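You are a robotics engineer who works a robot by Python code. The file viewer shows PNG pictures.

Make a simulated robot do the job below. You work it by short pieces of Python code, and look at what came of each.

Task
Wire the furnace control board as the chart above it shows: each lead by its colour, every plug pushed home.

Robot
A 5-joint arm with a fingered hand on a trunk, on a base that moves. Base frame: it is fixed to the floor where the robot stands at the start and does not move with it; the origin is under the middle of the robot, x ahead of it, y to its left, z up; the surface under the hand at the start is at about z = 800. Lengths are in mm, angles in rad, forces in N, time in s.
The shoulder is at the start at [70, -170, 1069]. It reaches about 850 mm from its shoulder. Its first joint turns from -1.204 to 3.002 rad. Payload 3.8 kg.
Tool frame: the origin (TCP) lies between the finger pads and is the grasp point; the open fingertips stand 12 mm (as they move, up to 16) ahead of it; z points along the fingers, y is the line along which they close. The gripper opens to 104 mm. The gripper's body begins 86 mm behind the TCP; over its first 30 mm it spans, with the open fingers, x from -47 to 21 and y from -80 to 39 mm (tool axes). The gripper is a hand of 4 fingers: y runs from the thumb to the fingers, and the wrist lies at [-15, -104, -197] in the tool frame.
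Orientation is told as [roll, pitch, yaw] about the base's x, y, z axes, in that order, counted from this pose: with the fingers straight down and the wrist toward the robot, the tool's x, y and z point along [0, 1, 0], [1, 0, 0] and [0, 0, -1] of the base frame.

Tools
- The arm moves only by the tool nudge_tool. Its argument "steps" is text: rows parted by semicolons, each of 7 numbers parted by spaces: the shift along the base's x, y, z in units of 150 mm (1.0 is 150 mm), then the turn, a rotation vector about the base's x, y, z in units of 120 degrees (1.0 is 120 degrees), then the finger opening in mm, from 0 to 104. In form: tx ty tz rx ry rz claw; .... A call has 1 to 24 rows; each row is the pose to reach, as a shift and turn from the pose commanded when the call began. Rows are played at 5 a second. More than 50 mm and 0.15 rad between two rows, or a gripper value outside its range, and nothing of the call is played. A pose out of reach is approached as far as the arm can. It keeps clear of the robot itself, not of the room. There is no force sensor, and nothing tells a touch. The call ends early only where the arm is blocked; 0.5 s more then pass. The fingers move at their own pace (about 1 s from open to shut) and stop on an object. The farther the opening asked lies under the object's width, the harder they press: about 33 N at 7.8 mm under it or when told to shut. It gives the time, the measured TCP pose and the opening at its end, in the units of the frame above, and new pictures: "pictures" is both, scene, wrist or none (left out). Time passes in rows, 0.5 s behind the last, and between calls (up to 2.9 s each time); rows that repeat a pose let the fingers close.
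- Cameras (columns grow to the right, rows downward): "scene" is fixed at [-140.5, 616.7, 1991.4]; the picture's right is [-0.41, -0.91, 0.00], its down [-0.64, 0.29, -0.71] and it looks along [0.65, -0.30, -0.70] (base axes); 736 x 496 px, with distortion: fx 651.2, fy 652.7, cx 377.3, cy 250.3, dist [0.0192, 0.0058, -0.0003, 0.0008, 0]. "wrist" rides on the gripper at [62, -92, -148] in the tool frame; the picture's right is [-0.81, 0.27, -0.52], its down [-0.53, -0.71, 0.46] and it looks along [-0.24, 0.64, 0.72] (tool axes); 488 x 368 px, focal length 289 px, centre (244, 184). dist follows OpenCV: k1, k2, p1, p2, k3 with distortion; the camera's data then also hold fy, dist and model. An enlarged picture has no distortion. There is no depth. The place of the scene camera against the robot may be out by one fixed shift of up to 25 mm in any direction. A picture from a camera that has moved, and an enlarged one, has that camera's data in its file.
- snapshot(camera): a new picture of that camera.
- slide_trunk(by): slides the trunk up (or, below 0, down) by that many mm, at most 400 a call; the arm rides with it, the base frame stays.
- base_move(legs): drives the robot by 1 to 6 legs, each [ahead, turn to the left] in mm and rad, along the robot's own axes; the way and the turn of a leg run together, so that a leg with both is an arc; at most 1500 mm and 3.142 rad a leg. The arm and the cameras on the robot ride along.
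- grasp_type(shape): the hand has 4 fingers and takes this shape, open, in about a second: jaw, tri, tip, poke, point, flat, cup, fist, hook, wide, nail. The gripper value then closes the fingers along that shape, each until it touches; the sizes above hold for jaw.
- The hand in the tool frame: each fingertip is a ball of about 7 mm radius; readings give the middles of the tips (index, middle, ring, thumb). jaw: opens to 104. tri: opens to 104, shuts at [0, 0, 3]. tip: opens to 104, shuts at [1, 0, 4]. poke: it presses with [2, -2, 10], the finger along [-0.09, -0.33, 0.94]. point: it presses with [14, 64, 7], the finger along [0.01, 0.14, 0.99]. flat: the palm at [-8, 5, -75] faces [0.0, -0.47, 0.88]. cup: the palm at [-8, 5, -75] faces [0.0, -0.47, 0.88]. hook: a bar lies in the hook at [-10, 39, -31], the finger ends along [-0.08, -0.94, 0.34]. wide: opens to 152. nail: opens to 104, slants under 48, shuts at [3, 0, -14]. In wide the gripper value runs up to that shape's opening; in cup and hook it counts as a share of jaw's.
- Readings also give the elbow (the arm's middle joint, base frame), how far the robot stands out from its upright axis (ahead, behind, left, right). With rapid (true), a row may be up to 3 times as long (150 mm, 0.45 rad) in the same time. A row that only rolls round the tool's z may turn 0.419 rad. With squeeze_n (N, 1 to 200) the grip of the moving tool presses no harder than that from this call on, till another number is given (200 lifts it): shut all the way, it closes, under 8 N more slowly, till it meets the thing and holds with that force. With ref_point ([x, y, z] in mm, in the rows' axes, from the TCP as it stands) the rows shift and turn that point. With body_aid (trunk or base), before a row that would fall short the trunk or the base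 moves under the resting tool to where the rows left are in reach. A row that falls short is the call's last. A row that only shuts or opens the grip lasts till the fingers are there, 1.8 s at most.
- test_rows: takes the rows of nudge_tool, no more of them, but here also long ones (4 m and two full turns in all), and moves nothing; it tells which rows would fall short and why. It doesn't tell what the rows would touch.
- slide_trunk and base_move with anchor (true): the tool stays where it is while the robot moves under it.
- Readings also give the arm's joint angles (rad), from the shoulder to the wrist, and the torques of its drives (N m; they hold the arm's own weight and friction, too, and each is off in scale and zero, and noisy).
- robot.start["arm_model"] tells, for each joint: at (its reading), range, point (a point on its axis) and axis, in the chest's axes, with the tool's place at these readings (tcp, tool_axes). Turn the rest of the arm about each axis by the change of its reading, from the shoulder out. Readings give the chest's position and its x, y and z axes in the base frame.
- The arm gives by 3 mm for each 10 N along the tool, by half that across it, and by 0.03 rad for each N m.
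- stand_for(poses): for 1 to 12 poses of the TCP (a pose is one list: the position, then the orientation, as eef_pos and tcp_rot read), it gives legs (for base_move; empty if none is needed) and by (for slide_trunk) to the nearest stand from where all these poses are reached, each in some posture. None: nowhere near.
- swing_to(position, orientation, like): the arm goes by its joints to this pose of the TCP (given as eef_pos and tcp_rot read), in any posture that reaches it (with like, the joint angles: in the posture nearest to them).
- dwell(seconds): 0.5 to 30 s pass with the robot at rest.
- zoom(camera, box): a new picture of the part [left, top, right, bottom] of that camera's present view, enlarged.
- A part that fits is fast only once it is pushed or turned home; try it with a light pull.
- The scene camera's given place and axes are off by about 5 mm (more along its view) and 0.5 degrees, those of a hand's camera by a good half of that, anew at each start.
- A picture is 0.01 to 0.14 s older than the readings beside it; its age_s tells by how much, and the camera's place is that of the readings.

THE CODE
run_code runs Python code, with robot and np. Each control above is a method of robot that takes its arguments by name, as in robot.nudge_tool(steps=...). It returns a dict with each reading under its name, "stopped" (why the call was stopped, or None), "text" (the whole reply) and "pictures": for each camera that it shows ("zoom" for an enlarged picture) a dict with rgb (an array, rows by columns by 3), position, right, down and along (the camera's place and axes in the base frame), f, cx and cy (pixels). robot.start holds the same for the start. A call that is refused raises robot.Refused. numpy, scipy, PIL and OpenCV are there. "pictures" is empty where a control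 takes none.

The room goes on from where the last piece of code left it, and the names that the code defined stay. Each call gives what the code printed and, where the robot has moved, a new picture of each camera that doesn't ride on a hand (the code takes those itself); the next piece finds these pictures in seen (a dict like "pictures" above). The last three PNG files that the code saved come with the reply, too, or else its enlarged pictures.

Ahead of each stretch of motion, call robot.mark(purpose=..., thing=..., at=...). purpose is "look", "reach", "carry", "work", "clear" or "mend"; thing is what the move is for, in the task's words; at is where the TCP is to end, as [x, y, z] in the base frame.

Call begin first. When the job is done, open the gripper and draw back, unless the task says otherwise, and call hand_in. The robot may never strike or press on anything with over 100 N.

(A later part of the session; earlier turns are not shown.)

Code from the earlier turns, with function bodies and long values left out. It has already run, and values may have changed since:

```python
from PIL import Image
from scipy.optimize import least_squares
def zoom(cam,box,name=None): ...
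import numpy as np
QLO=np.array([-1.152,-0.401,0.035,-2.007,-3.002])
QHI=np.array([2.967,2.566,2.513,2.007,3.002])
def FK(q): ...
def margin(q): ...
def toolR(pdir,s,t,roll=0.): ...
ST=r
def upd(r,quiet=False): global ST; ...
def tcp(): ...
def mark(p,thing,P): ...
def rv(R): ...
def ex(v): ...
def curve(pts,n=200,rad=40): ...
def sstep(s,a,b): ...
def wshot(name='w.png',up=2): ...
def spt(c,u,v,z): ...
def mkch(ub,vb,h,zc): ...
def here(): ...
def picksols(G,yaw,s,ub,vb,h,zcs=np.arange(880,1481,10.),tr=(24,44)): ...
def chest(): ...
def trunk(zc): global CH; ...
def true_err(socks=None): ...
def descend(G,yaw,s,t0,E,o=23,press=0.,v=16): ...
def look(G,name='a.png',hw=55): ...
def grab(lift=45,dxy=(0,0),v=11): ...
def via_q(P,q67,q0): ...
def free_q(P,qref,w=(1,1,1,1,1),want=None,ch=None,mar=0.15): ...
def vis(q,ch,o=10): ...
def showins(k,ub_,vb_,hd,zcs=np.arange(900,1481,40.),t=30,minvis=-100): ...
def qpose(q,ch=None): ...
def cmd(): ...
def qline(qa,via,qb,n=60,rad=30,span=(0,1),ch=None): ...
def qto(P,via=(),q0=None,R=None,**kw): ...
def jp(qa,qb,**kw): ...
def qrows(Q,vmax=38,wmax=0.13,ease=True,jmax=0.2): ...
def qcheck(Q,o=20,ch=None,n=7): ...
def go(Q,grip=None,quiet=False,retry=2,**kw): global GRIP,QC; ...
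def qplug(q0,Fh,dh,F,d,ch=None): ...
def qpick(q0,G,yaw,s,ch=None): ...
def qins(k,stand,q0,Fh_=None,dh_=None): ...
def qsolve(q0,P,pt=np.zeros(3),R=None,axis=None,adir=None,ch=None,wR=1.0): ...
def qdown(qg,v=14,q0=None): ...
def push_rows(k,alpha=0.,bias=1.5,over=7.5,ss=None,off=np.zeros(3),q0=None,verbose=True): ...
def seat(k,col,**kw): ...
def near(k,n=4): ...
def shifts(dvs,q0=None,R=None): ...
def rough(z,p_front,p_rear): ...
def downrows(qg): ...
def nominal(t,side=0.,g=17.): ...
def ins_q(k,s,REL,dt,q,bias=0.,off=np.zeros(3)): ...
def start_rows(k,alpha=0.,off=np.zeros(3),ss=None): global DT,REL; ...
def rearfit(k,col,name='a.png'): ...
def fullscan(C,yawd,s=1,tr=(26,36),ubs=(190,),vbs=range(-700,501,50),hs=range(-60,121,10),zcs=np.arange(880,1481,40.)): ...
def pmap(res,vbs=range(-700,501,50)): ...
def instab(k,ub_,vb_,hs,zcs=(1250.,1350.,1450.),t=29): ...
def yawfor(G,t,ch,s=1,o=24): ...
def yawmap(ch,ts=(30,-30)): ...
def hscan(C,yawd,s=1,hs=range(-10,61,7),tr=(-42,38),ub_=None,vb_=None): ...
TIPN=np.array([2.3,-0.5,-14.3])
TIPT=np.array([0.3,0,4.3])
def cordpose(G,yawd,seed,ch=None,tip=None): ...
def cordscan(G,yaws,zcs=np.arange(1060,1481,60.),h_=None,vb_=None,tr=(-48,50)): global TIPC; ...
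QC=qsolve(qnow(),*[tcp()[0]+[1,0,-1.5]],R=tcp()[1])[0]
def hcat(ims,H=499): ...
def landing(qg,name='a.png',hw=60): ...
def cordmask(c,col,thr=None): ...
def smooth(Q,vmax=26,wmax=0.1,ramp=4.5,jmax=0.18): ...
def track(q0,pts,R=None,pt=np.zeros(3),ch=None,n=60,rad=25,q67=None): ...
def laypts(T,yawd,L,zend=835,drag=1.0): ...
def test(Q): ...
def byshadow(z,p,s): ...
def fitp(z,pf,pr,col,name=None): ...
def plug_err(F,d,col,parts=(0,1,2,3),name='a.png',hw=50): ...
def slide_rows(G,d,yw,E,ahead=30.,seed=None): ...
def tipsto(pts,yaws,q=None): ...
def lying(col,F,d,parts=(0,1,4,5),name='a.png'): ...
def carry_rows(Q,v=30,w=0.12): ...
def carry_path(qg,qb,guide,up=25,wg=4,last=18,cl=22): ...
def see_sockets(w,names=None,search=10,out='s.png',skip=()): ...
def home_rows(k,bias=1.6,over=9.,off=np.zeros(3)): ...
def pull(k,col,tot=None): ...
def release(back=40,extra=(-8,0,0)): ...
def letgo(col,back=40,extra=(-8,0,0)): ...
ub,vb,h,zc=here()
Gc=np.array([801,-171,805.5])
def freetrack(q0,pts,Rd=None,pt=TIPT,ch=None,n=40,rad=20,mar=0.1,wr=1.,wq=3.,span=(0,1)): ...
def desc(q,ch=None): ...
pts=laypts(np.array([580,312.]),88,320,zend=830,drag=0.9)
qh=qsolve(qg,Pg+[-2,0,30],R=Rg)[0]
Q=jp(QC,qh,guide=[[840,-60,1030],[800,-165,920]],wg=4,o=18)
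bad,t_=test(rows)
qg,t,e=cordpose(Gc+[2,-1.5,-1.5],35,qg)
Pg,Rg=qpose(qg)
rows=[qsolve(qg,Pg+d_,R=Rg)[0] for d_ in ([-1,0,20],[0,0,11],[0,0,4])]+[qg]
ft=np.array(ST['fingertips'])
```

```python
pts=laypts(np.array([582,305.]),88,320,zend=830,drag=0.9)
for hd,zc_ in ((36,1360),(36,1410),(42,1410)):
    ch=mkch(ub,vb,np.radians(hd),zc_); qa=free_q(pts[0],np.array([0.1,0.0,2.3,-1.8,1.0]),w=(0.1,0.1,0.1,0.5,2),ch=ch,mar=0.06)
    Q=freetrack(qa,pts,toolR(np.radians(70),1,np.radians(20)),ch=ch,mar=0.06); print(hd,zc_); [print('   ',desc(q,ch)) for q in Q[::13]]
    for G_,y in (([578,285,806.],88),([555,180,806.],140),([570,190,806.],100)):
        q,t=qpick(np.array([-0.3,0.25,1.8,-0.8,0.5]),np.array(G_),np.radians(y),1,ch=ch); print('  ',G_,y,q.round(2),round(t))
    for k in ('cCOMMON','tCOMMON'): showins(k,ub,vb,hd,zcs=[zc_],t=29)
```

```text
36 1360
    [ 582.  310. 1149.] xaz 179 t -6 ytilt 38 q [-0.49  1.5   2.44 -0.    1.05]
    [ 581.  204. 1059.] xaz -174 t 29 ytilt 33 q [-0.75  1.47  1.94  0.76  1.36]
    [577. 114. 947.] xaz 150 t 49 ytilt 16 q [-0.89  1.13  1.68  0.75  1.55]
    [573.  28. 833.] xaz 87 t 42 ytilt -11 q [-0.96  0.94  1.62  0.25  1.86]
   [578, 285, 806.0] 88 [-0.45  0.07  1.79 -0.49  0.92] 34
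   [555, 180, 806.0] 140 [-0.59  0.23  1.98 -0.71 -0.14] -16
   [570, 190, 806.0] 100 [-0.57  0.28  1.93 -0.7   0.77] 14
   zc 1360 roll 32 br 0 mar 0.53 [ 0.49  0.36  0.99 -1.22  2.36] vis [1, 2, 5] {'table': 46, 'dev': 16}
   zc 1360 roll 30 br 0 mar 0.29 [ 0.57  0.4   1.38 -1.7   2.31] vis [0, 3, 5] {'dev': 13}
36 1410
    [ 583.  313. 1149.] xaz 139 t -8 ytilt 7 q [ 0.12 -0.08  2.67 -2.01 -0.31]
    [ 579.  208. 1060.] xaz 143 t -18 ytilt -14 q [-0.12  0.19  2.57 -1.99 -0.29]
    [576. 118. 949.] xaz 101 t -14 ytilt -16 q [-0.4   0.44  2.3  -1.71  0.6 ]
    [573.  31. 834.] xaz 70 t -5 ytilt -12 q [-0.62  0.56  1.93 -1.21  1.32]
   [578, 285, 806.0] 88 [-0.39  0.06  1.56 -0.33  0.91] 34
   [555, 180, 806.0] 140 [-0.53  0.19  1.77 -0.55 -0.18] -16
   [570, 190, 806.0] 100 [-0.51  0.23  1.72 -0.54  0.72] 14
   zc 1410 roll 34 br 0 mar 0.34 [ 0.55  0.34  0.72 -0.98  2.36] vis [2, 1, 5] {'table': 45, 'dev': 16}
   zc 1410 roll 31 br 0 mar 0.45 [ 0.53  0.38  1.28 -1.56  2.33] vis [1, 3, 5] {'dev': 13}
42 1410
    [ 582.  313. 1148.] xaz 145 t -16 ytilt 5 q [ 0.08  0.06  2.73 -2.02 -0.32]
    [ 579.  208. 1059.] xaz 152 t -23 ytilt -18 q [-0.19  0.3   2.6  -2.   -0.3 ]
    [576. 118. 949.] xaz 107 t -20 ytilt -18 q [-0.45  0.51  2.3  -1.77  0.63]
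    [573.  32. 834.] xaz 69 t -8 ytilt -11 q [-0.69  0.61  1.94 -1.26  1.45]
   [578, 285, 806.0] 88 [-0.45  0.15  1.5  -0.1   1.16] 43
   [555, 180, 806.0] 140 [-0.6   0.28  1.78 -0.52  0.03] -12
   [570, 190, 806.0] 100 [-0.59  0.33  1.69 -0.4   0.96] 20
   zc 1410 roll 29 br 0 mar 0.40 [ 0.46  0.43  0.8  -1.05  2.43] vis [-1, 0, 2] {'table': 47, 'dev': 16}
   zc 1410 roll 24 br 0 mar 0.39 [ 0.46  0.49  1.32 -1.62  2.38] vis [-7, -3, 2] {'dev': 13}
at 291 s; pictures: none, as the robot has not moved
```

```python
pts=laypts(np.array([586,303.]),88,315,zend=830,drag=0.9)[1:]
for hd,zc_ in ((32,1480),(36,1480)):
    ch=mkch(ub,vb,np.radians(hd),zc_); qa=free_q(pts[0]+[0,0,30],np.array([0.,0.0,2.35,-1.85,0.9]),w=(0.1,0.1,1,1,2),ch=ch,mar=0.06)
    Q=freetrack(qa,[qpose(qa,ch)[0]]+pts,toolR(np.radians(65),1,np.radians(20)),ch=ch,mar=0.06); print(hd,zc_,margin(Q).min()); [print('   ',desc(q,ch)) for q in Q[::8]]
```

```text
32 1480 0.04829508241076086
    [ 587.  301. 1149.] xaz 86 t 20 ytilt -13 q [ 0.02 -0.03  2.46 -1.95  0.7 ]
    [ 585.  247. 1094.] xaz 80 t 12 ytilt -16 q [-0.11  0.11  2.4  -1.89  0.8 ]
    [ 583.  184. 1034.] xaz 75 t 5 ytilt -16 q [-0.27  0.25  2.3  -1.73  0.94]
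    [581. 129. 966.] xaz 70 t 3 ytilt -15 q [-0.41  0.36  2.13 -1.47  1.1 ]
    [579.  78. 895.] xaz 65 t 4 ytilt -14 q [-0.5   0.42  1.89 -1.16  1.26]
36 1480 0.03249981221757636
    [ 587.  303. 1149.] xaz 117 t 5 ytilt -5 q [ 0.03  0.01  2.48 -1.96  0.18]
    [ 585.  248. 1094.] xaz 109 t -0 ytilt -12 q [-0.1   0.15  2.41 -1.9   0.35]
    [ 583.  185. 1034.] xaz 98 t -5 ytilt -15 q [-0.28  0.3   2.31 -1.73  0.6 ]
    [581. 130. 966.] xaz 85 t -5 ytilt -14 q [-0.44  0.4   2.14 -1.48  0.91]
    [579.  79. 895.] xaz 72 t -1 ytilt -13 q [-0.53  0.46  1.9  -1.18  1.21]
at 291 s; pictures: none, as the robot has not moved
```

```python
P0,R0=cmd()
Q=freetrack(QC,[P0,P0+[-3,-2,25],[760,-195,900],[675,-222,1045]],toolR(np.radians(40),1,np.radians(10)),pt=np.zeros(3),n=50,rad=40,span=(0.2,1)); [print(desc(q)) for q in Q[::12]]
rows=shifts([[0,0,4],[-1,0,11]])+qrows(Q[int(np.argmax([qpose(q)[0][2]>P0[2]+11 for q in Q])):],24,0.11); bad,t_=test(rows); print(len(rows),t_)
if not bad:
    mark('carry','black lead, lifted and laid round',[586,40,835])
    ok=go(rows,0,squeeze_n=12); ft=np.array(ST['fingertips']); print(np.linalg.norm(ft[0]-ft[3]))
    z=zoom('scene',[330,220,510,360],'a.png')
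```

```text
[ 801. -174.  807.] xaz 35 t 36 ytilt 0 q [-0.19  0.77  1.08 -0.33  1.98]
[ 778. -186.  868.] xaz 44 t 34 ytilt 2 q [-0.48  1.01  1.36 -0.35  2.19]
[ 745. -200.  926.] xaz 41 t 20 ytilt 8 q [-0.87  1.43  1.72 -0.81  2.61]
[ 711. -210.  983.] xaz 34 t 15 ytilt 24 q [-0.94  1.51  1.98 -1.44  2.72]
[ 678. -221. 1040.] xaz 31 t 8 ytilt 39 q [-0.95  1.54  2.13 -1.86  2.64]
16 every row is in reach
t 294.6 tcp [ 674.1 -221.7 1044.1] open 0.2 q [-0.95  1.54  2.14 -1.88  2.62] meas-cmd [-0.9  0.3 -0.9] [ 2.  4. -2.] dq 0.006
8.481155581640982
at 295 s; pictures: scene, a.png
```

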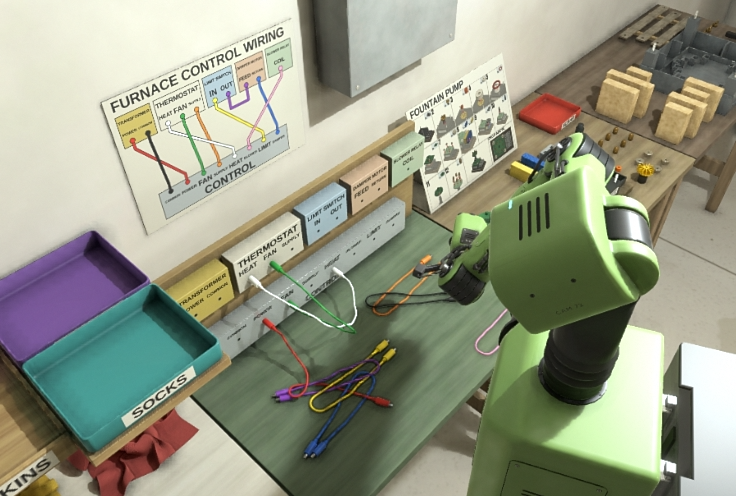

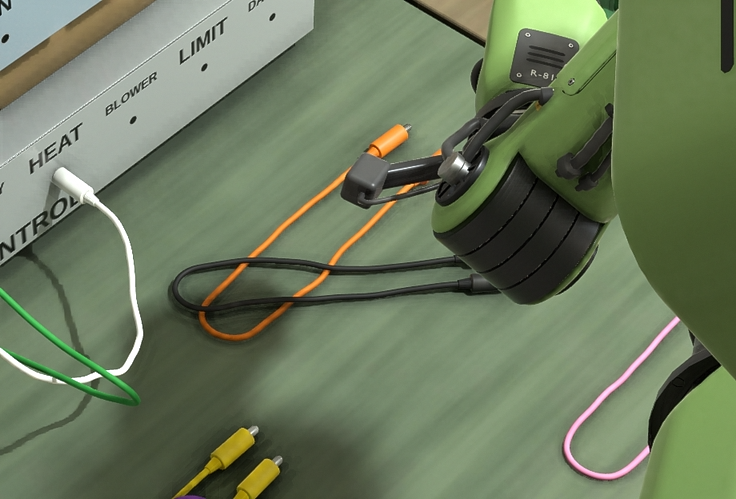

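```python
mark('mend','black lead, by its cord',[745,-190,800])
r=robot.grasp_type(shape='nail'); upd(r); GRIP=104.
qh,t,e=cordpose(np.array([738,-187,850.]),44,np.array([-0.4,0.9,1.4,-0.6,2.0]),tip=TIPN); print(desc(qh),t,e)
for zc_ in (1360,1400,1440):
    for y in (44,52,60): 
        q,t,e=cordpose(np.array([738,-187,806.]),y,np.array([-0.2,0.7,1.2,-0.6,1.5]),ch=mkch(ub,vb,h,zc_),tip=TIPN); print(zc_,y,q.round(2),t,e)
```

```text
t 295.7 stopped: None | tcp [ 674.025 -221.804 1044.   ] open 94.2 | q [-0.948  1.538  2.135 -1.885  2.625] | chest [ 181.422  197.077 1360.1  ] h 24.51
[ 742. -184.  837.] xaz 44 t 31 ytilt 0 q [-0.52  0.96  1.36 -0.35  2.13] 31.0 0.0
1360 44 [-0.02  0.69  1.18 -1.16  1.16] -15.1 0.0
1360 52 [-0.06  0.7   1.21 -1.09  1.06] -16.9 0.0
1360 60 [-0.1   0.71  1.24 -1.02  0.96] -18.8 0.0
1400 44 [-0.02  0.65  1.03 -0.92  1.23] -7.8 0.0
1400 52 [-0.04  0.66  1.04 -0.87  1.1 ] -10.7 0.0
1400 60 [-0.06  0.66  1.06 -0.81  0.98] -13.5 0.0
1440 44 [ 0.02  0.61  0.81 -0.61  1.29] 1.0 0.0
1440 52 [ 0.03  0.61  0.8  -0.6   1.12] -4.4 0.0
1440 60 [ 0.03  0.61  0.8  -0.57  0.97] -8.6 0.0
at 296 s; pictures: scene
```

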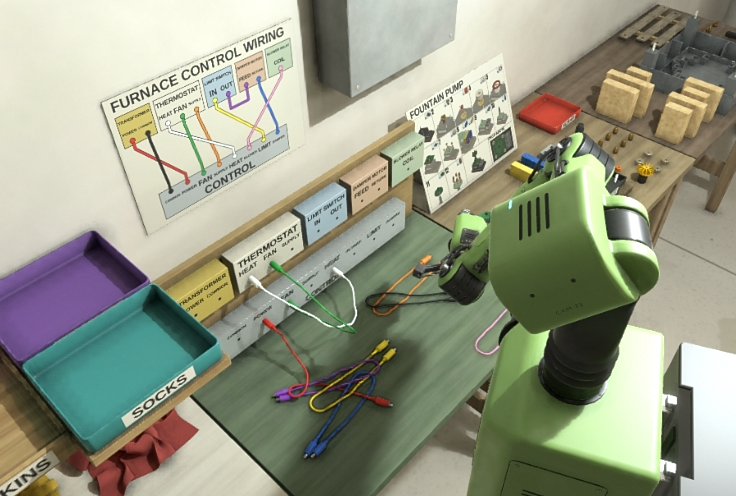

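```python
def nailscan(G,yaws,zcs=(1280.,1320,1360,1400),h_=None,vb_=None,ub_=None,tr=(-42,36)):
    for y in yaws:
        S=picksols(np.r_[G[:2],806.],np.radians(y),1,ub_ or ub,vb if vb_ is None else vb_,h if h_ is None else np.radians(h_),np.array(zcs,float),tr)
        print(f'  yaw{y}:',' '.join(f"z{a[0]:.0f}/t{a[1]:.0f}{'ab'[int(a[2])]}/m{a[3]:.1f}/{a[4:].round(1)}" for a in S))
print([spt(z,*p,803).round(0) for p in [(365,157),(320,192),(290,218),(265,245),(345,243),(370,215),(400,265),(330,268)]])
nailscan(np.array([828,-197]),(60,70,80,90),zcs=(1320,1360))
print('h14'); nailscan(np.array([828,-197]),(70,80,90),zcs=(1320,1360),h_=14)
```

```text
[array([ 832., -283.,  803.]), array([ 833., -235.,  803.]), array([ 832., -202.,  803.]), array([ 828., -172.,  803.]), array([ 788., -211.,  803.]), array([ 793., -243.,  803.]), array([ 747., -221.,  803.]), array([ 781., -186.,  803.])]
  yaw60: z1320/t-20a/m0.5/[ 0.3  0.7  0.9 -1.   0.7] z1360/t-15a/m0.3/[ 0.3  0.7  0.7 -0.8  0.7]
  yaw70: z1320/t-24a/m0.6/[ 0.2  0.7  1.  -0.9  0.6] z1360/t-20a/m0.4/[ 0.3  0.7  0.7 -0.7  0.6]
  yaw80: z1320/t-28a/m0.6/[ 0.2  0.7  1.  -0.8  0.4] z1360/t-25a/m0.4/[ 0.2  0.7  0.8 -0.7  0.4]
  yaw90: z1320/t-32a/m0.7/[ 0.1  0.7  1.1 -0.7  0.3] z1360/t-29a/m0.5/[ 0.2  0.7  0.8 -0.6  0.3]
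h14
  yaw70: z1320/t-16a/m0.5/[ 0.4  0.5  0.9 -0.8  0.4] z1360/t-14a/m0.2/[ 0.5  0.5  0.6 -0.6  0.4]
  yaw80: z1320/t-22a/m0.5/[ 0.4  0.5  0.9 -0.8  0.2] z1360/t-20a/m0.3/[ 0.5  0.5  0.6 -0.6  0.2]
  yaw90: z1320/t-28a/m0.6/[ 0.3  0.6  1.  -0.7  0. ] z1360/t-26a/m0.3/[ 0.4  0.5  0.7 -0.5  0. ]
at 296 s; pictures: none, as the robot has not moved
```

```python
Gc=np.array([831.5+4,-198,806.]); qg,t,e=cordpose(Gc,78,np.array([0.2,0.7,0.8,-0.7,0.45]),tip=TIPN); Pg,Rg=qpose(qg); qh=qsolve(qg,Pg+[-2,0,28],R=Rg)[0]; print(desc(qg),desc(qh))
Q=jp(QC,qh,guide=[[790,-200,900]],wg=2,o=22); qcheck(Q,22,n=7); rows=qrows(Q,34,0.135); bad,t_=test(rows); print(len(rows),t_)
if not bad:
    mark('reach','orange lead, by its cord',Pg)
    ok=go(rows,np.maximum(22,np.linspace(90,-40,len(rows))))
    landing(qg,hw=75)
```

```text
[ 834. -206.  794.] xaz 78 t -24 ytilt 0 q [ 0.29  0.66  0.71 -0.63  0.42] [ 832. -206.  822.] xaz 77 t -25 ytilt 1 q [ 0.2   0.7   0.91 -0.77  0.48]
margins [0.2  0.88 0.38 0.12 0.37] clear {'table': (25, 1), 'strip': (40, 3)} path [(675, -221, 1044), (702, -216, 1010), (731, -211, 974), (758, -206, 938), (785, -203, 900), (809, -203, 862), (832, -205, 821)]
13 every row is in reach
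t 299.0 tcp [ 828.8 -203.9  823.2] open 21.5 q [ 0.19  0.7   0.93 -0.79  0.49] meas-cmd [-3.6  1.9  1.4] [-2.  4. -8.] dq 0.019
[[ 850.6 -199.3  805.5]
 [ 813.8 -191.3  807.4]]
at 299 s; pictures: scene, a.png
```

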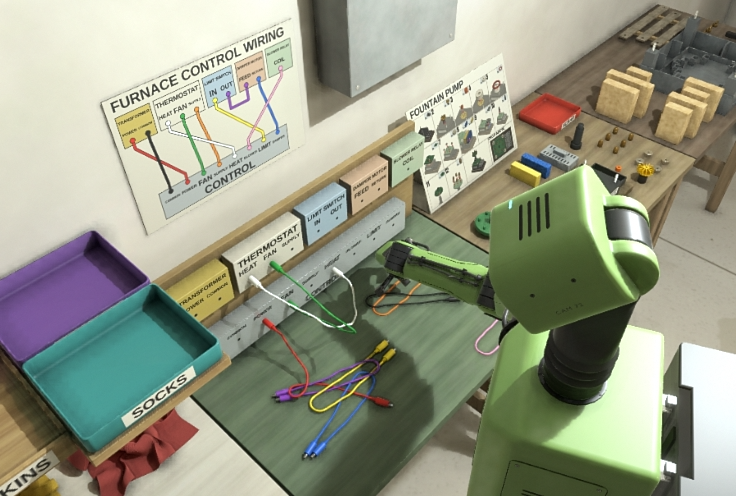

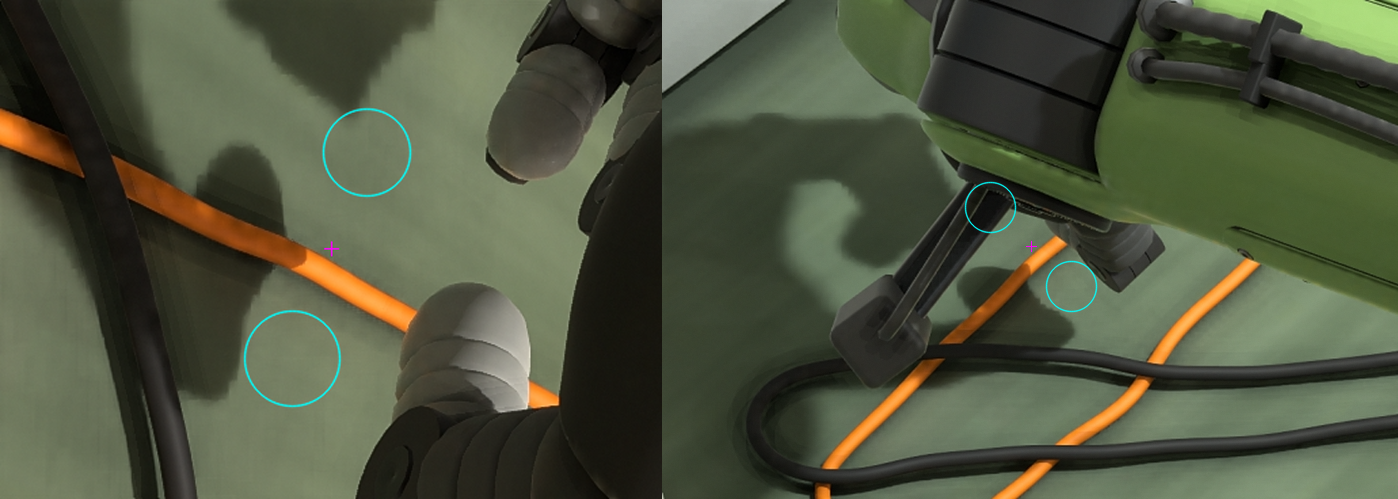

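```python
qg,t,e=cordpose(Gc+[1.5,-4,-1.0],78,qg,tip=TIPN); Pg,Rg=qpose(qg)
rows=[qsolve(qg,Pg+d_,R=Rg)[0] for d_ in ([-1,0,19],[0,0,10],[0,0,4])]+[qg]
ok=go(rows+[qg]*4,[22]*4+[0]*4,squeeze_n=5)
ft=np.array(ST['fingertips']); print(ft,np.linalg.norm(ft[0]-ft[3]))
mark('carry','orange lead, lifted and laid round',[560,-130,825])
ok=go(shifts([[0,0,4],[0,0,11],[-2,0,21],[-5,0,34]]),0)
ft=np.array(ST['fingertips']); print(ft,np.linalg.norm(ft[0]-ft[3])); look(tcp()[0],hw=70)
```

```text
t 301.5 tcp [ 834.6 -208.2  797.2] open 0.5 q [ 0.3   0.67  0.69 -0.62  0.42] meas-cmd [-1.3  1.6  4.4] [ 4. -2. -7.] dq 0.018
[[  4.1   5.8 -13.9]
 [ -8.8  -4.4 -46.9]
 [-25.4  -7.3 -54.5]
 [  1.7  -9.  -15.2]] 15.049584711878266
t 302.9 tcp [ 828.7 -209.1  827.9] open 0.0 q [ 0.18  0.71  0.95 -0.8   0.49] meas-cmd [-2.2  0.7  1.1] [-1.  7. -5.] dq 0.012
[[  4.7   3.4 -12.7]
 [ -9.2  -4.4 -53.6]
 [-24.8  -6.4 -60.7]
 [  1.9  -7.8 -13.9]] 11.606894502837525
at 303 s; pictures: scene, a.png
```

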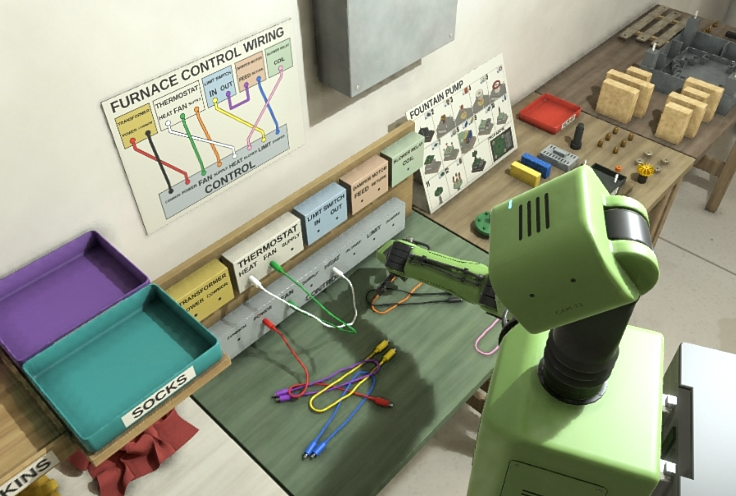

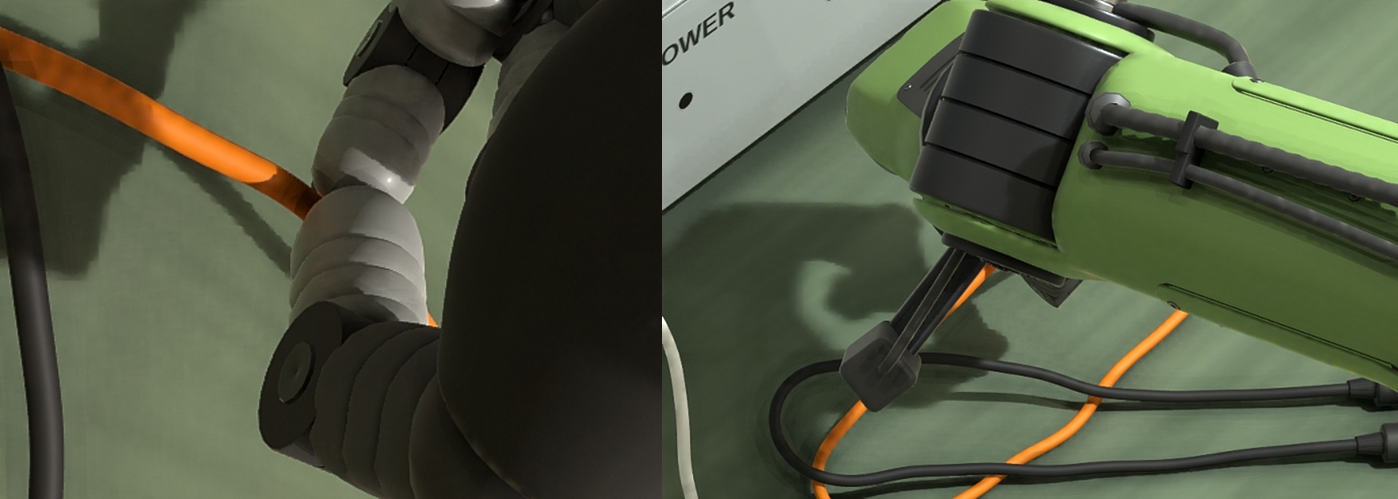

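```python
pts=laypts(np.array([590,232.]),86,350,zend=826,drag=0.92)[1:]; print(np.round(pts))
for hd in (24.5,16):
    ch=mkch(ub,vb,np.radians(hd),1485)
    for seed in ([0.,0.0,2.35,-1.85,0.9],[0.,0.0,2.35,-1.85,0.3]):
        qa=free_q(pts[0]+[0,0,15],np.array(seed),w=(0.1,0.1,1,1,1),ch=ch,mar=0.05)
        Q=freetrack(qa,[qpose(qa,ch)[0]+qpose(qa,ch)[1]@TIPN]+pts,toolR(np.radians(65),1,np.radians(10)),pt=TIPN,ch=ch,mar=0.05); print(hd,margin(Q).min().round(2)); [print('   ',desc(q,ch)) for q in Q[::13]]
```

```text
[[ 590.  232. 1150.]
 [ 588.  202. 1140.]
 [ 586.  175. 1126.]
 [ 584.  145. 1100.]
 [ 581.   97. 1050.]
 [ 578.   58. 1000.]
 [ 575.   23.  950.]
 [ 573.  -16.  900.]
 [ 570.  -54.  850.]
 [ 569.  -73.  826.]]
24.5 0.0
    [ 591.  232. 1165.] xaz 131 t -6 ytilt -4 q [ 0.05 -0.09  2.51 -1.97 -0.34]
    [ 582.  116. 1064.] xaz 117 t -13 ytilt -16 q [-0.2   0.23  2.35 -1.79  0.01]
    [572.  19. 939.] xaz 90 t -12 ytilt -15 q [-0.42  0.44  1.99 -1.35  0.62]
    [565. -75. 812.] xaz 64 t -4 ytilt -11 q [-0.43  0.48  1.43 -0.8   1.1 ]
24.5 0.0
    [ 591.  232. 1165.] xaz 133 t -7 ytilt -4 q [ 0.05 -0.09  2.51 -1.97 -0.38]
    [ 582.  116. 1064.] xaz 119 t -14 ytilt -16 q [-0.2   0.23  2.35 -1.79 -0.04]
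    [572.  18. 939.] xaz 91 t -13 ytilt -15 q [-0.42  0.43  1.99 -1.35  0.59]
    [565. -75. 812.] xaz 65 t -4 ytilt -11 q [-0.43  0.48  1.43 -0.8   1.09]
16 0.01
    [ 590.  232. 1165.] xaz 53 t 29 ytilt -23 q [ 0.01 -0.16  2.47 -1.96  0.94]
    [ 579.  124. 1062.] xaz 54 t 12 ytilt -19 q [-0.17  0.13  2.32 -1.8   0.98]
    [572.  24. 938.] xaz 57 t 3 ytilt -14 q [-0.34  0.33  1.97 -1.34  1.02]
    [566. -74. 812.] xaz 59 t 1 ytilt -11 q [-0.33  0.4   1.4  -0.78  1.01]
16 0.01
    [ 590.  232. 1165.] xaz 54 t 29 ytilt -22 q [ 0.01 -0.16  2.47 -1.96  0.92]
    [ 579.  124. 1062.] xaz 55 t 12 ytilt -19 q [-0.17  0.13  2.31 -1.8   0.96]
    [572.  24. 938.] xaz 57 t 3 ytilt -14 q [-0.34  0.33  1.97 -1.34  1.01]
    [566. -74. 812.] xaz 59 t 1 ytilt -11 q [-0.33  0.4   1.4  -0.78  1.01]
at 303 s; pictures: none, as the robot has not moved
```

```python
P0,R0=cmd()
qt=free_q([765,-135,1100],np.array([0.2,0.6,2.0,-1.8,0.6]),w=(1,1,0.1,1,2),mar=0.12); print(desc(qt))
Q=jp(QC,qt,guide=[[805,-190,920]],wg=3,o=10); qcheck(Q,10); rows=qrows(Q,22,0.11); bad,t_=test(rows); print(len(rows),t_)
if not bad:
    ok=go(rows,0,squeeze_n=6); z=zoom('scene',[310,200,490,370],'a.png'); wshot()
```

```text
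[ 765. -135. 1100.] xaz 65 t -39 ytilt 8 q [ 0.07  0.99  2.01 -1.89  0.58]
margins [1.15 0.89 0.51 0.12 2.38] clear {'table': (30, 1), 'strip': (48, 3), 'dev': (71, 9)} path [(830, -209, 826), (818, -200, 871), (806, -189, 918), (795, -176, 962), (785, -162, 1009), (775, -149, 1053), (765, -134, 1099)]
15 every row is in reach
t 306.5 tcp [ 762.9 -133.  1101. ] open 0.0 q [ 0.08  0.99  2.01 -1.9   0.58] meas-cmd [-2.1  2.   1. ] [ 5.  6. -5.] dq 0.01
at 307 s; pictures: scene, a.png, w.png
```

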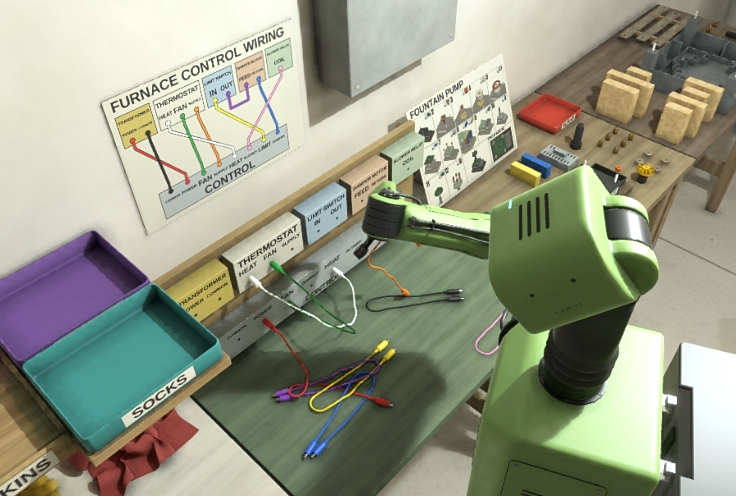

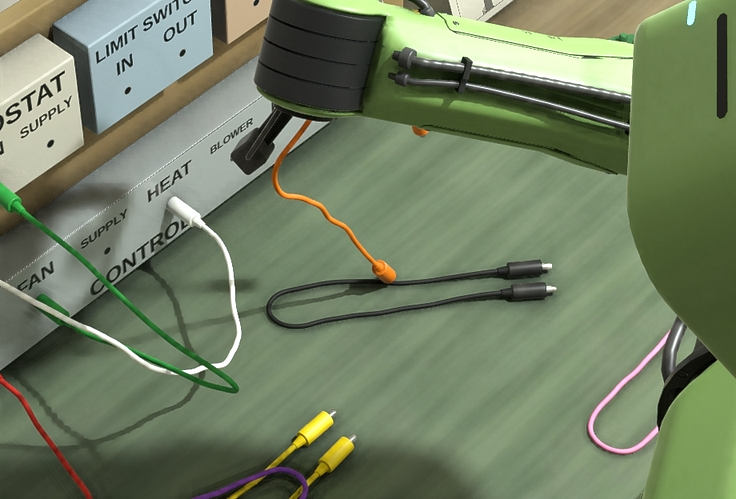

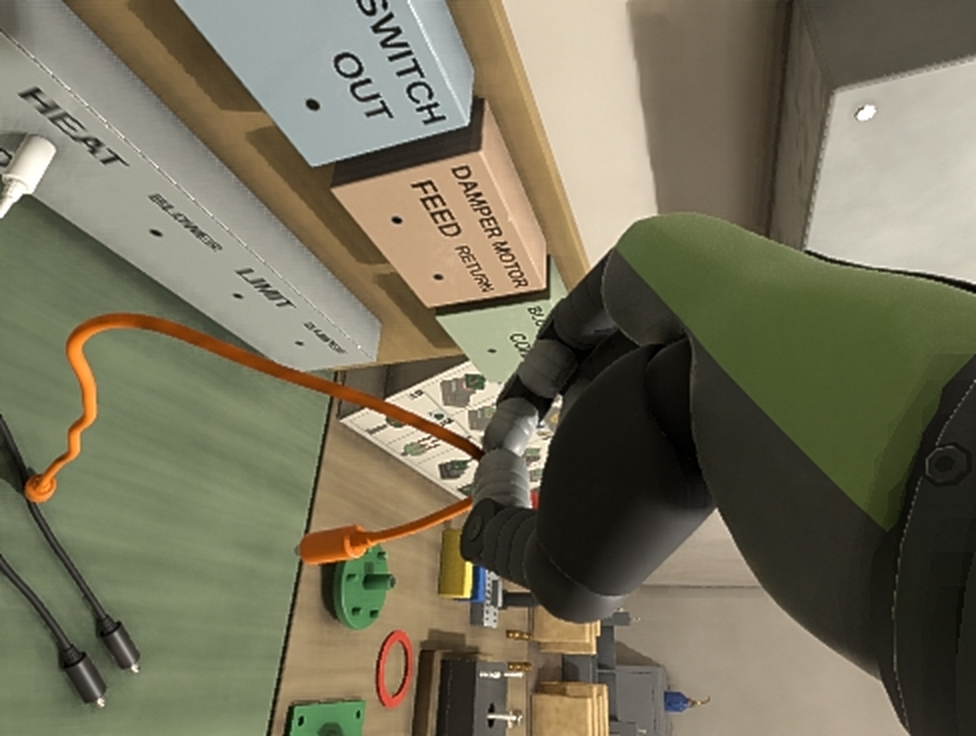

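```python
for hd in (24.5,20,16):
    print(hd); showins('cSUPPLY',ub,vb,hd,zcs=[1280.,1320,1360],t=30); showins('hSUPPLY',ub,vb,hd,zcs=[1360.],t=20)
print(byshadow(z,(388,280),(388,284)))
```

```text
24.5
   zc 1280 roll 19 br 0 mar 0.63 [ 0.46  0.52  1.19 -1.38  2.08] vis [-3, -6, -5] {'table': 52, 'dev': 17}
   zc 1320 roll 20 br 0 mar 0.65 [ 0.46  0.49  1.06 -1.24  2.1 ] vis [0, -2, 0] {'table': 51, 'dev': 17}
   zc 1360 roll 22 br 0 mar 0.51 [ 0.49  0.46  0.89 -1.09  2.1 ] vis [1, 0, 4] {'table': 51, 'dev': 17}
   zc 1360 roll 19 br 0 mar 0.30 [ 0.64  0.48  1.23 -1.7   1.91] vis [-1, 4, 5] {'dev': 12}
20
   zc 1280 roll 23 br 0 mar 0.60 [ 0.54  0.43  1.14 -1.35  2.02] vis [2, 0, 5] {'table': 51, 'dev': 17}
   zc 1320 roll 24 br 0 mar 0.57 [ 0.54  0.41  1.   -1.21  2.04] vis [3, 1, 5] {'table': 50, 'dev': 17}
   zc 1360 roll 25 br 0 mar 0.44 [ 0.57  0.39  0.82 -1.05  2.04] vis [4, 1, 5] {'table': 49, 'dev': 17}
   zc 1360 roll 23 br 0 mar 0.33 [ 0.71  0.39  1.17 -1.67  1.87] vis [-3, 3, 5] {'dev': 12}
16
   zc 1280 roll 26 br 0 mar 0.52 [ 0.6   0.36  1.08 -1.32  1.98] vis [4, 0, 5] {'table': 49, 'dev': 17}
   zc 1320 roll 27 br 0 mar 0.50 [ 0.61  0.34  0.93 -1.18  1.99] vis [3, 0, 5] {'table': 49, 'dev': 17}
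   zc 1360 roll 28 br 0 mar 0.36 [ 0.64  0.33  0.73 -1.01  1.99] vis [3, 0, 5] {'table': 48, 'dev': 17}
   zc 1360 roll 27 br 0 mar 0.37 [ 0.76  0.32  1.11 -1.64  1.84] vis [-4, 2, 6] {'dev': 12}
(array([ 784., -181.,  804.]), array([2.2, 0.4]))
at 307 s; pictures: none, as the robot has not moved
```

```python
ch=mkch(ub,vb,h,1470)
pts=laypts(np.array([590,228.]),85,312,zend=826,drag=0.98)[1:]; print(np.round(pts))
qa=free_q(pts[0]+[0,6,28],np.array([0.,0.0,2.35,-1.85,1.0]),w=(0.1,0.1,1,1,4),ch=ch,mar=0.06)
Q2=freetrack(qa,[qpose(qa,ch)[0]+qpose(qa,ch)[1]@TIPN]+pts,toolR(np.radians(65),1,np.radians(10)),pt=TIPN,ch=ch,mar=0.06); print(margin(Q2).min().round(2)); [print('   ',desc(q,ch)) for q in Q2[::13]]
Q1=jp(QC,qa,guide=[[690,60,1185]],wg=3,o=10,ch=ch); qcheck(Q1,10,ch=ch)
print(len(smooth(Q1,30,0.12)),len(smooth(Q2,26,ramp=3)))
```

```text
[[ 590.  228. 1112.]
 [ 587.  196. 1102.]
 [ 585.  167. 1088.]
 [ 582.  135. 1062.]
 [ 577.   84. 1012.]
 [ 574.   43.  962.]
 [ 571.    5.  912.]
 [ 567.  -36.  862.]
 [ 564.  -66.  826.]]
0.02
    [ 591.  233. 1140.] xaz 96 t 12 ytilt -8 q [ 0.01 -0.01  2.49 -1.96  0.38]
    [ 578.  128. 1043.] xaz 81 t -0 ytilt -14 q [-0.23  0.25  2.35 -1.8   0.68]
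    [569.  27. 931.] xaz 70 t -5 ytilt -13 q [-0.45  0.44  2.03 -1.38  0.99]
    [561. -67. 812.] xaz 61 t -2 ytilt -11 q [-0.47  0.49  1.52 -0.85  1.2 ]
margins [1.15 0.17 0.01 0.04 2.36] clear {} path [(765, -134, 1209), (740, -71, 1201), (715, -6, 1192), (688, 55, 1183), (659, 117, 1167), (628, 175, 1150), (590, 234, 1139)]
19 21
at 307 s; pictures: none, as the robot has not moved
```

```python
trunk(1484); ch=chest()
qa=free_q(pts[0]+[4,6,28],np.array([0.,0.0,2.35,-1.85,1.0]),w=(0.1,0.1,1,1,4),ch=ch,mar=0.07)
Q1=jp(QC,qa,guide=[[700,70,1185],[640,190,1155]],wg=3,o=10,ch=ch); qcheck(Q1,10,ch=ch)
rows=smooth(Q1,28,0.11,ramp=5); bad,t_=test(rows); print(len(rows),t_)
if not bad:
    ok=go(rows,0); z=zoom('scene',[270,250,470,495],'a.png')
```

```text
t 309.9 stopped: None | tcp [ 762.655 -134.039 1223.8  ] open 0.0 | q [ 0.073  0.99   2.009 -1.897  0.579] | chest [ 181.422  197.077 1484.   ] h 24.51
margins [1.13 0.19 0.05 0.06 2.17] clear {} path [(765, -134, 1224), (744, -70, 1212), (723, -3, 1198), (701, 59, 1185), (672, 123, 1170), (639, 181, 1156), (594, 234, 1140)]
20 every row is in reach
t 315.7 tcp [ 593.5  235.1 1139.6] open 0.0 q [-0.02  0.01  2.46 -1.95  0.83] meas-cmd [-0.6  1.  -0.7] [2. 8. 3.] dq 0.009
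at 316 s; pictures: scene, a.png
```

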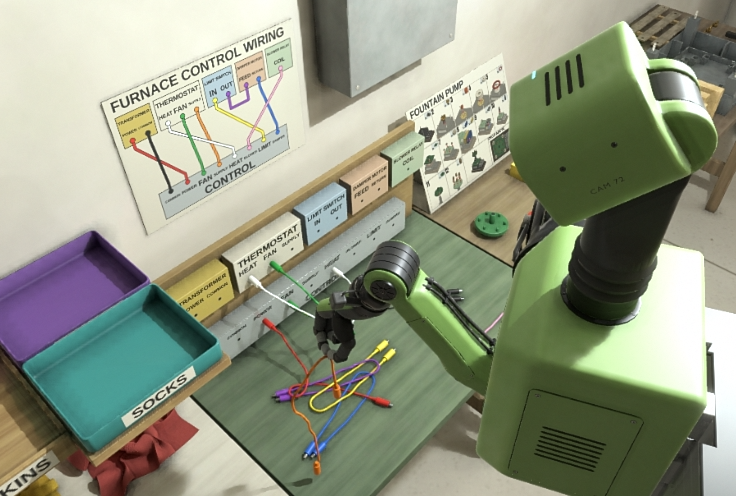

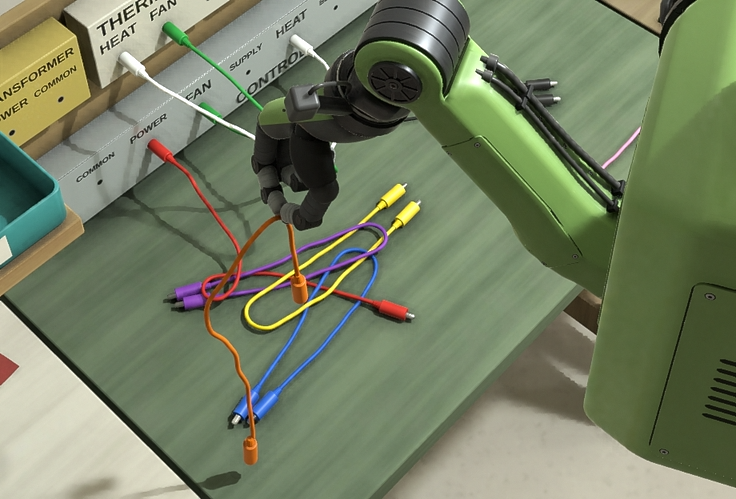

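```python
print(byshadow(z,(250,464),(241,477)))
z2=zoom('scene',[290,425,382,487]); z3=zoom('scene',[290,425,382,487]); Image.fromarray(np.hstack([z2['rgb'],z3['rgb']])).save('a.png')
```

```text
(array([601., 299., 819.]), array([2. , 0.2]))
at 319 s; pictures: a.png
```

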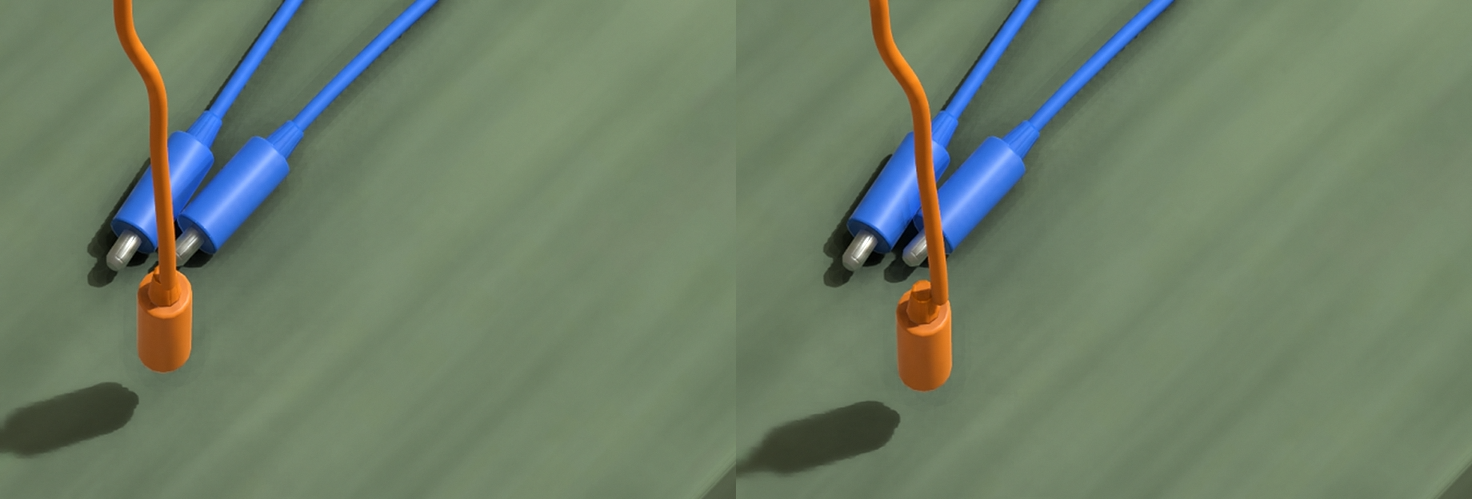

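```python
P0,R0=cmd()
pts=[P0+R0@TIPN]+[np.array(p,float) for p in [(586,190,1132),(581,135,1098),(577,90,1050),(573,50,995),(570,10,937),(567,-35,902),(564,-80,866),(561,-125,828)]]
Q2=freetrack(QC,pts,toolR(np.radians(70),1,np.radians(5)),pt=TIPN,mar=0.05,n=60); qcheck(Q2,10); print(desc(Q2[-1]))
rows=smooth(Q2,26,ramp=3); bad,t_=test(rows); print(len(rows),t_)
if not bad:
    ok=go(rows,0); z=zoom('scene',[290,320,500,490],'a.png')
```

```text
margins [0.59 0.19 0.05 0.05 1.81] clear {'table': (18, 0)} path [(594, 234, 1140), (580, 167, 1103), (574, 102, 1050), (569, 51, 985), (566, 1, 918), (562, -63, 866), (558, -127, 813)]
[ 558. -127.  814.] xaz 65 t -3 ytilt -8 q [-0.51  0.57  1.37 -0.64  1.19]
23 every row is in reach
t 327.1 tcp [ 555.7 -124.3  814.3] open 0.0 q [-0.52  0.56  1.38 -0.64  1.19] meas-cmd [-2.6  2.8  0.4] [ 2.  4. -6.] dq 0.009
at 327 s; pictures: scene, a.png
```

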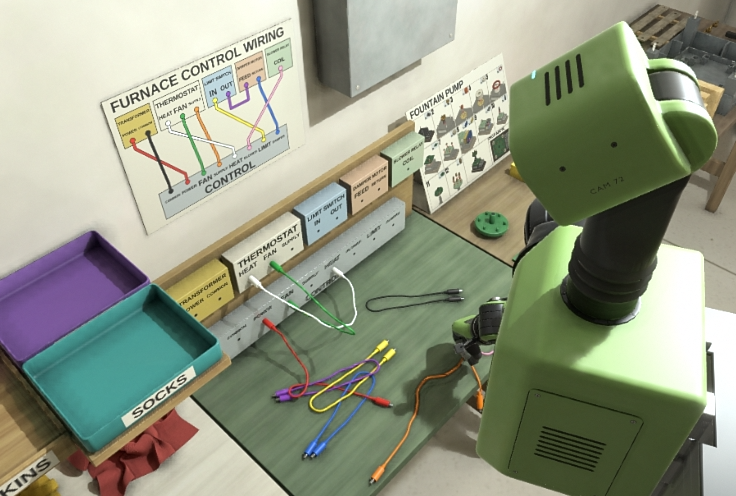

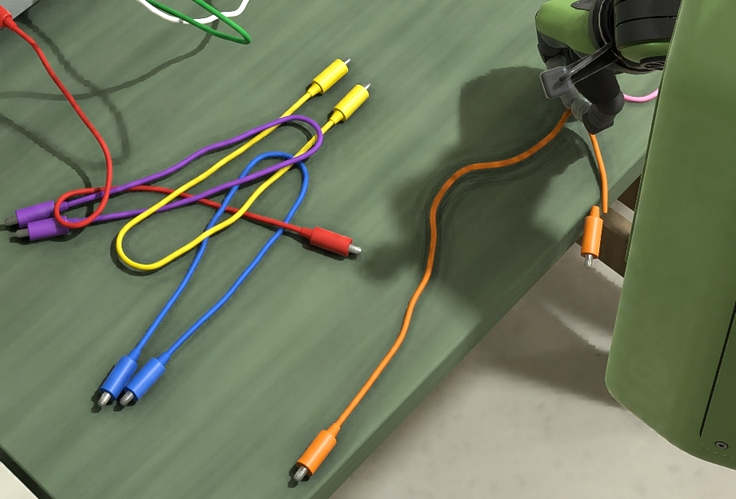

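```python
P0,R0=cmd()
up_=[P0+R0@TIPN]+[np.array(p,float) for p in [(605,-122,858),(645,-95,915),(660,-78,942)]]
Qa=freetrack(QC,up_,toolR(np.radians(122),1,np.radians(-32)),pt=TIPN,mar=0.08,n=50,wr=3); print(desc(Qa[-1]))
dn=[up_[-1]]+[np.array(p,float) for p in [(652,-100,920),(638,-137,888),(625,-168,857),(614,-195,829)]]
Qb=freetrack(Qa[-1],dn,toolR(np.radians(112),1,np.radians(-32)),pt=TIPN,mar=0.08,n=40,wr=3); print(desc(Qb[-1])); qcheck(np.vstack([Qa,Qb]),10)
rows=smooth(Qa,20,0.12,ramp=3); bad,t_=test(rows); print(len(rows),t_)
if not bad:
    mark('mend','orange lead, short end laid back onto the table',qpose(Qb[-1])[0])
    ok=go(rows,0); z=zoom('scene',[320,300,500,495],'a.png'); wshot()
```

```text
[665. -85. 930.] xaz 125 t -28 ytilt -3 q [-0.54  0.75  1.71 -0.57  0.26]
[ 617. -203.  817.] xaz 116 t -26 ytilt -5 q [-0.43  0.64  1.07 -0.13  0.26]
margins [0.61 0.74 0.8  1.36 1.81] clear {'table': (18, 0)} path [(558, -127, 813), (597, -125, 840), (629, -112, 878), (657, -93, 917), (654, -112, 904), (635, -159, 861), (616, -202, 817)]
14 every row is in reach
t 331.2 tcp [662.3 -84.1 931.4] open 0.0 q [-0.55  0.74  1.72 -0.58  0.27] meas-cmd [-2.5  1.3  0.9] [ 0.  7. -8.] dq 0.012
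at 332 s; pictures: scene, a.png, w.png
```

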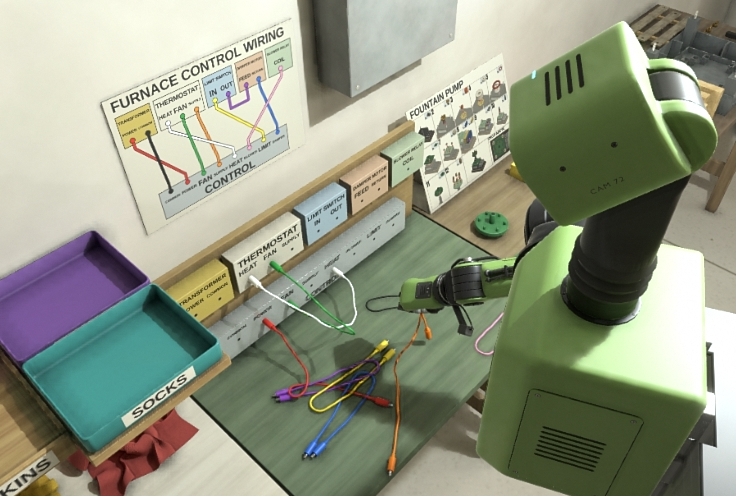

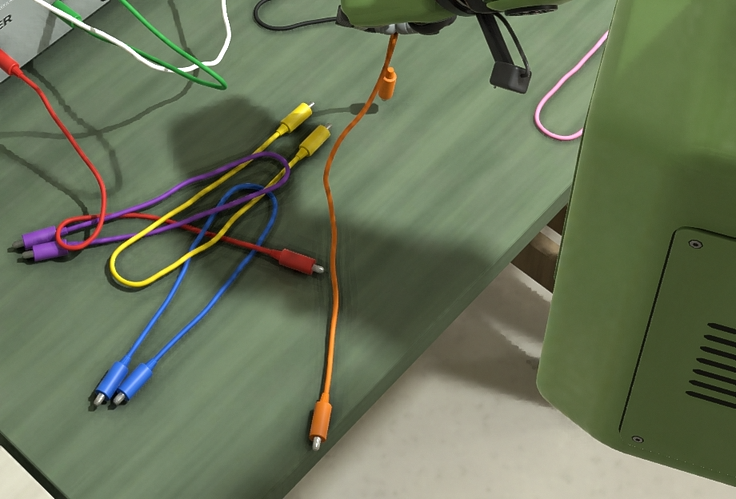

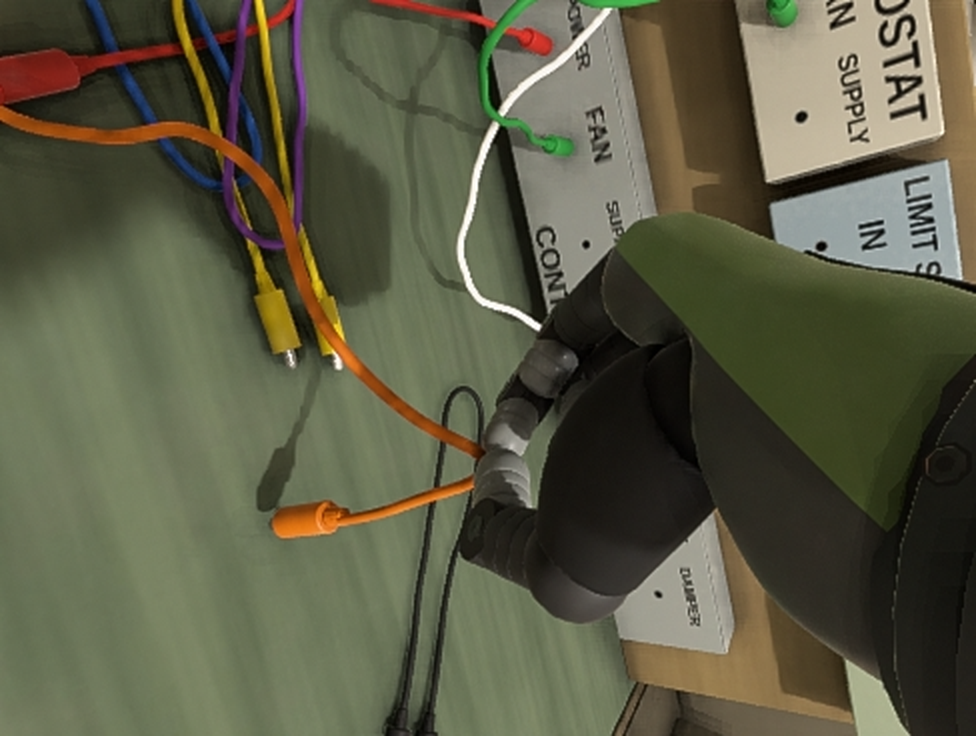

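```python
P0,R0=cmd()
dn=[P0+R0@TIPN]+[np.array(p,float) for p in [(648,-100,927),(627,-133,902),(610,-167,868),(598,-202,830)]]
Qb=freetrack(QC,dn,toolR(np.radians(122),1,np.radians(-32)),pt=TIPN,mar=0.08,n=40,wr=3); print(desc(Qb[-1])); qcheck(Qb,10)
rows=smooth(Qb,19,0.12,ramp=2.5); bad,t_=test(rows); print(len(rows),t_)
if not bad:
    ok=go(rows,0); z=zoom('scene',[340,280,520,470],'a.png'); wshot()
```

```text
[ 603. -209.  818.] xaz 125 t -28 ytilt -3 q [-0.48  0.65  1.03  0.05  0.16]
margins [0.55 0.83 0.8  1.44 2.71] clear {'table': (21, 0)} path [(664, -85, 930), (653, -106, 916), (638, -129, 898), (627, -148, 882), (616, -169, 860), (609, -188, 841), (602, -209, 818)]
12 every row is in reach
t 337.6 tcp [ 600.3 -207.7  818.5] open 0.0 q [-0.49  0.65  1.04  0.04  0.16] meas-cmd [-2.3  1.7  0.1] [-1.  7. -1.] dq 0.014
at 338 s; pictures: scene, a.png, w.png
```

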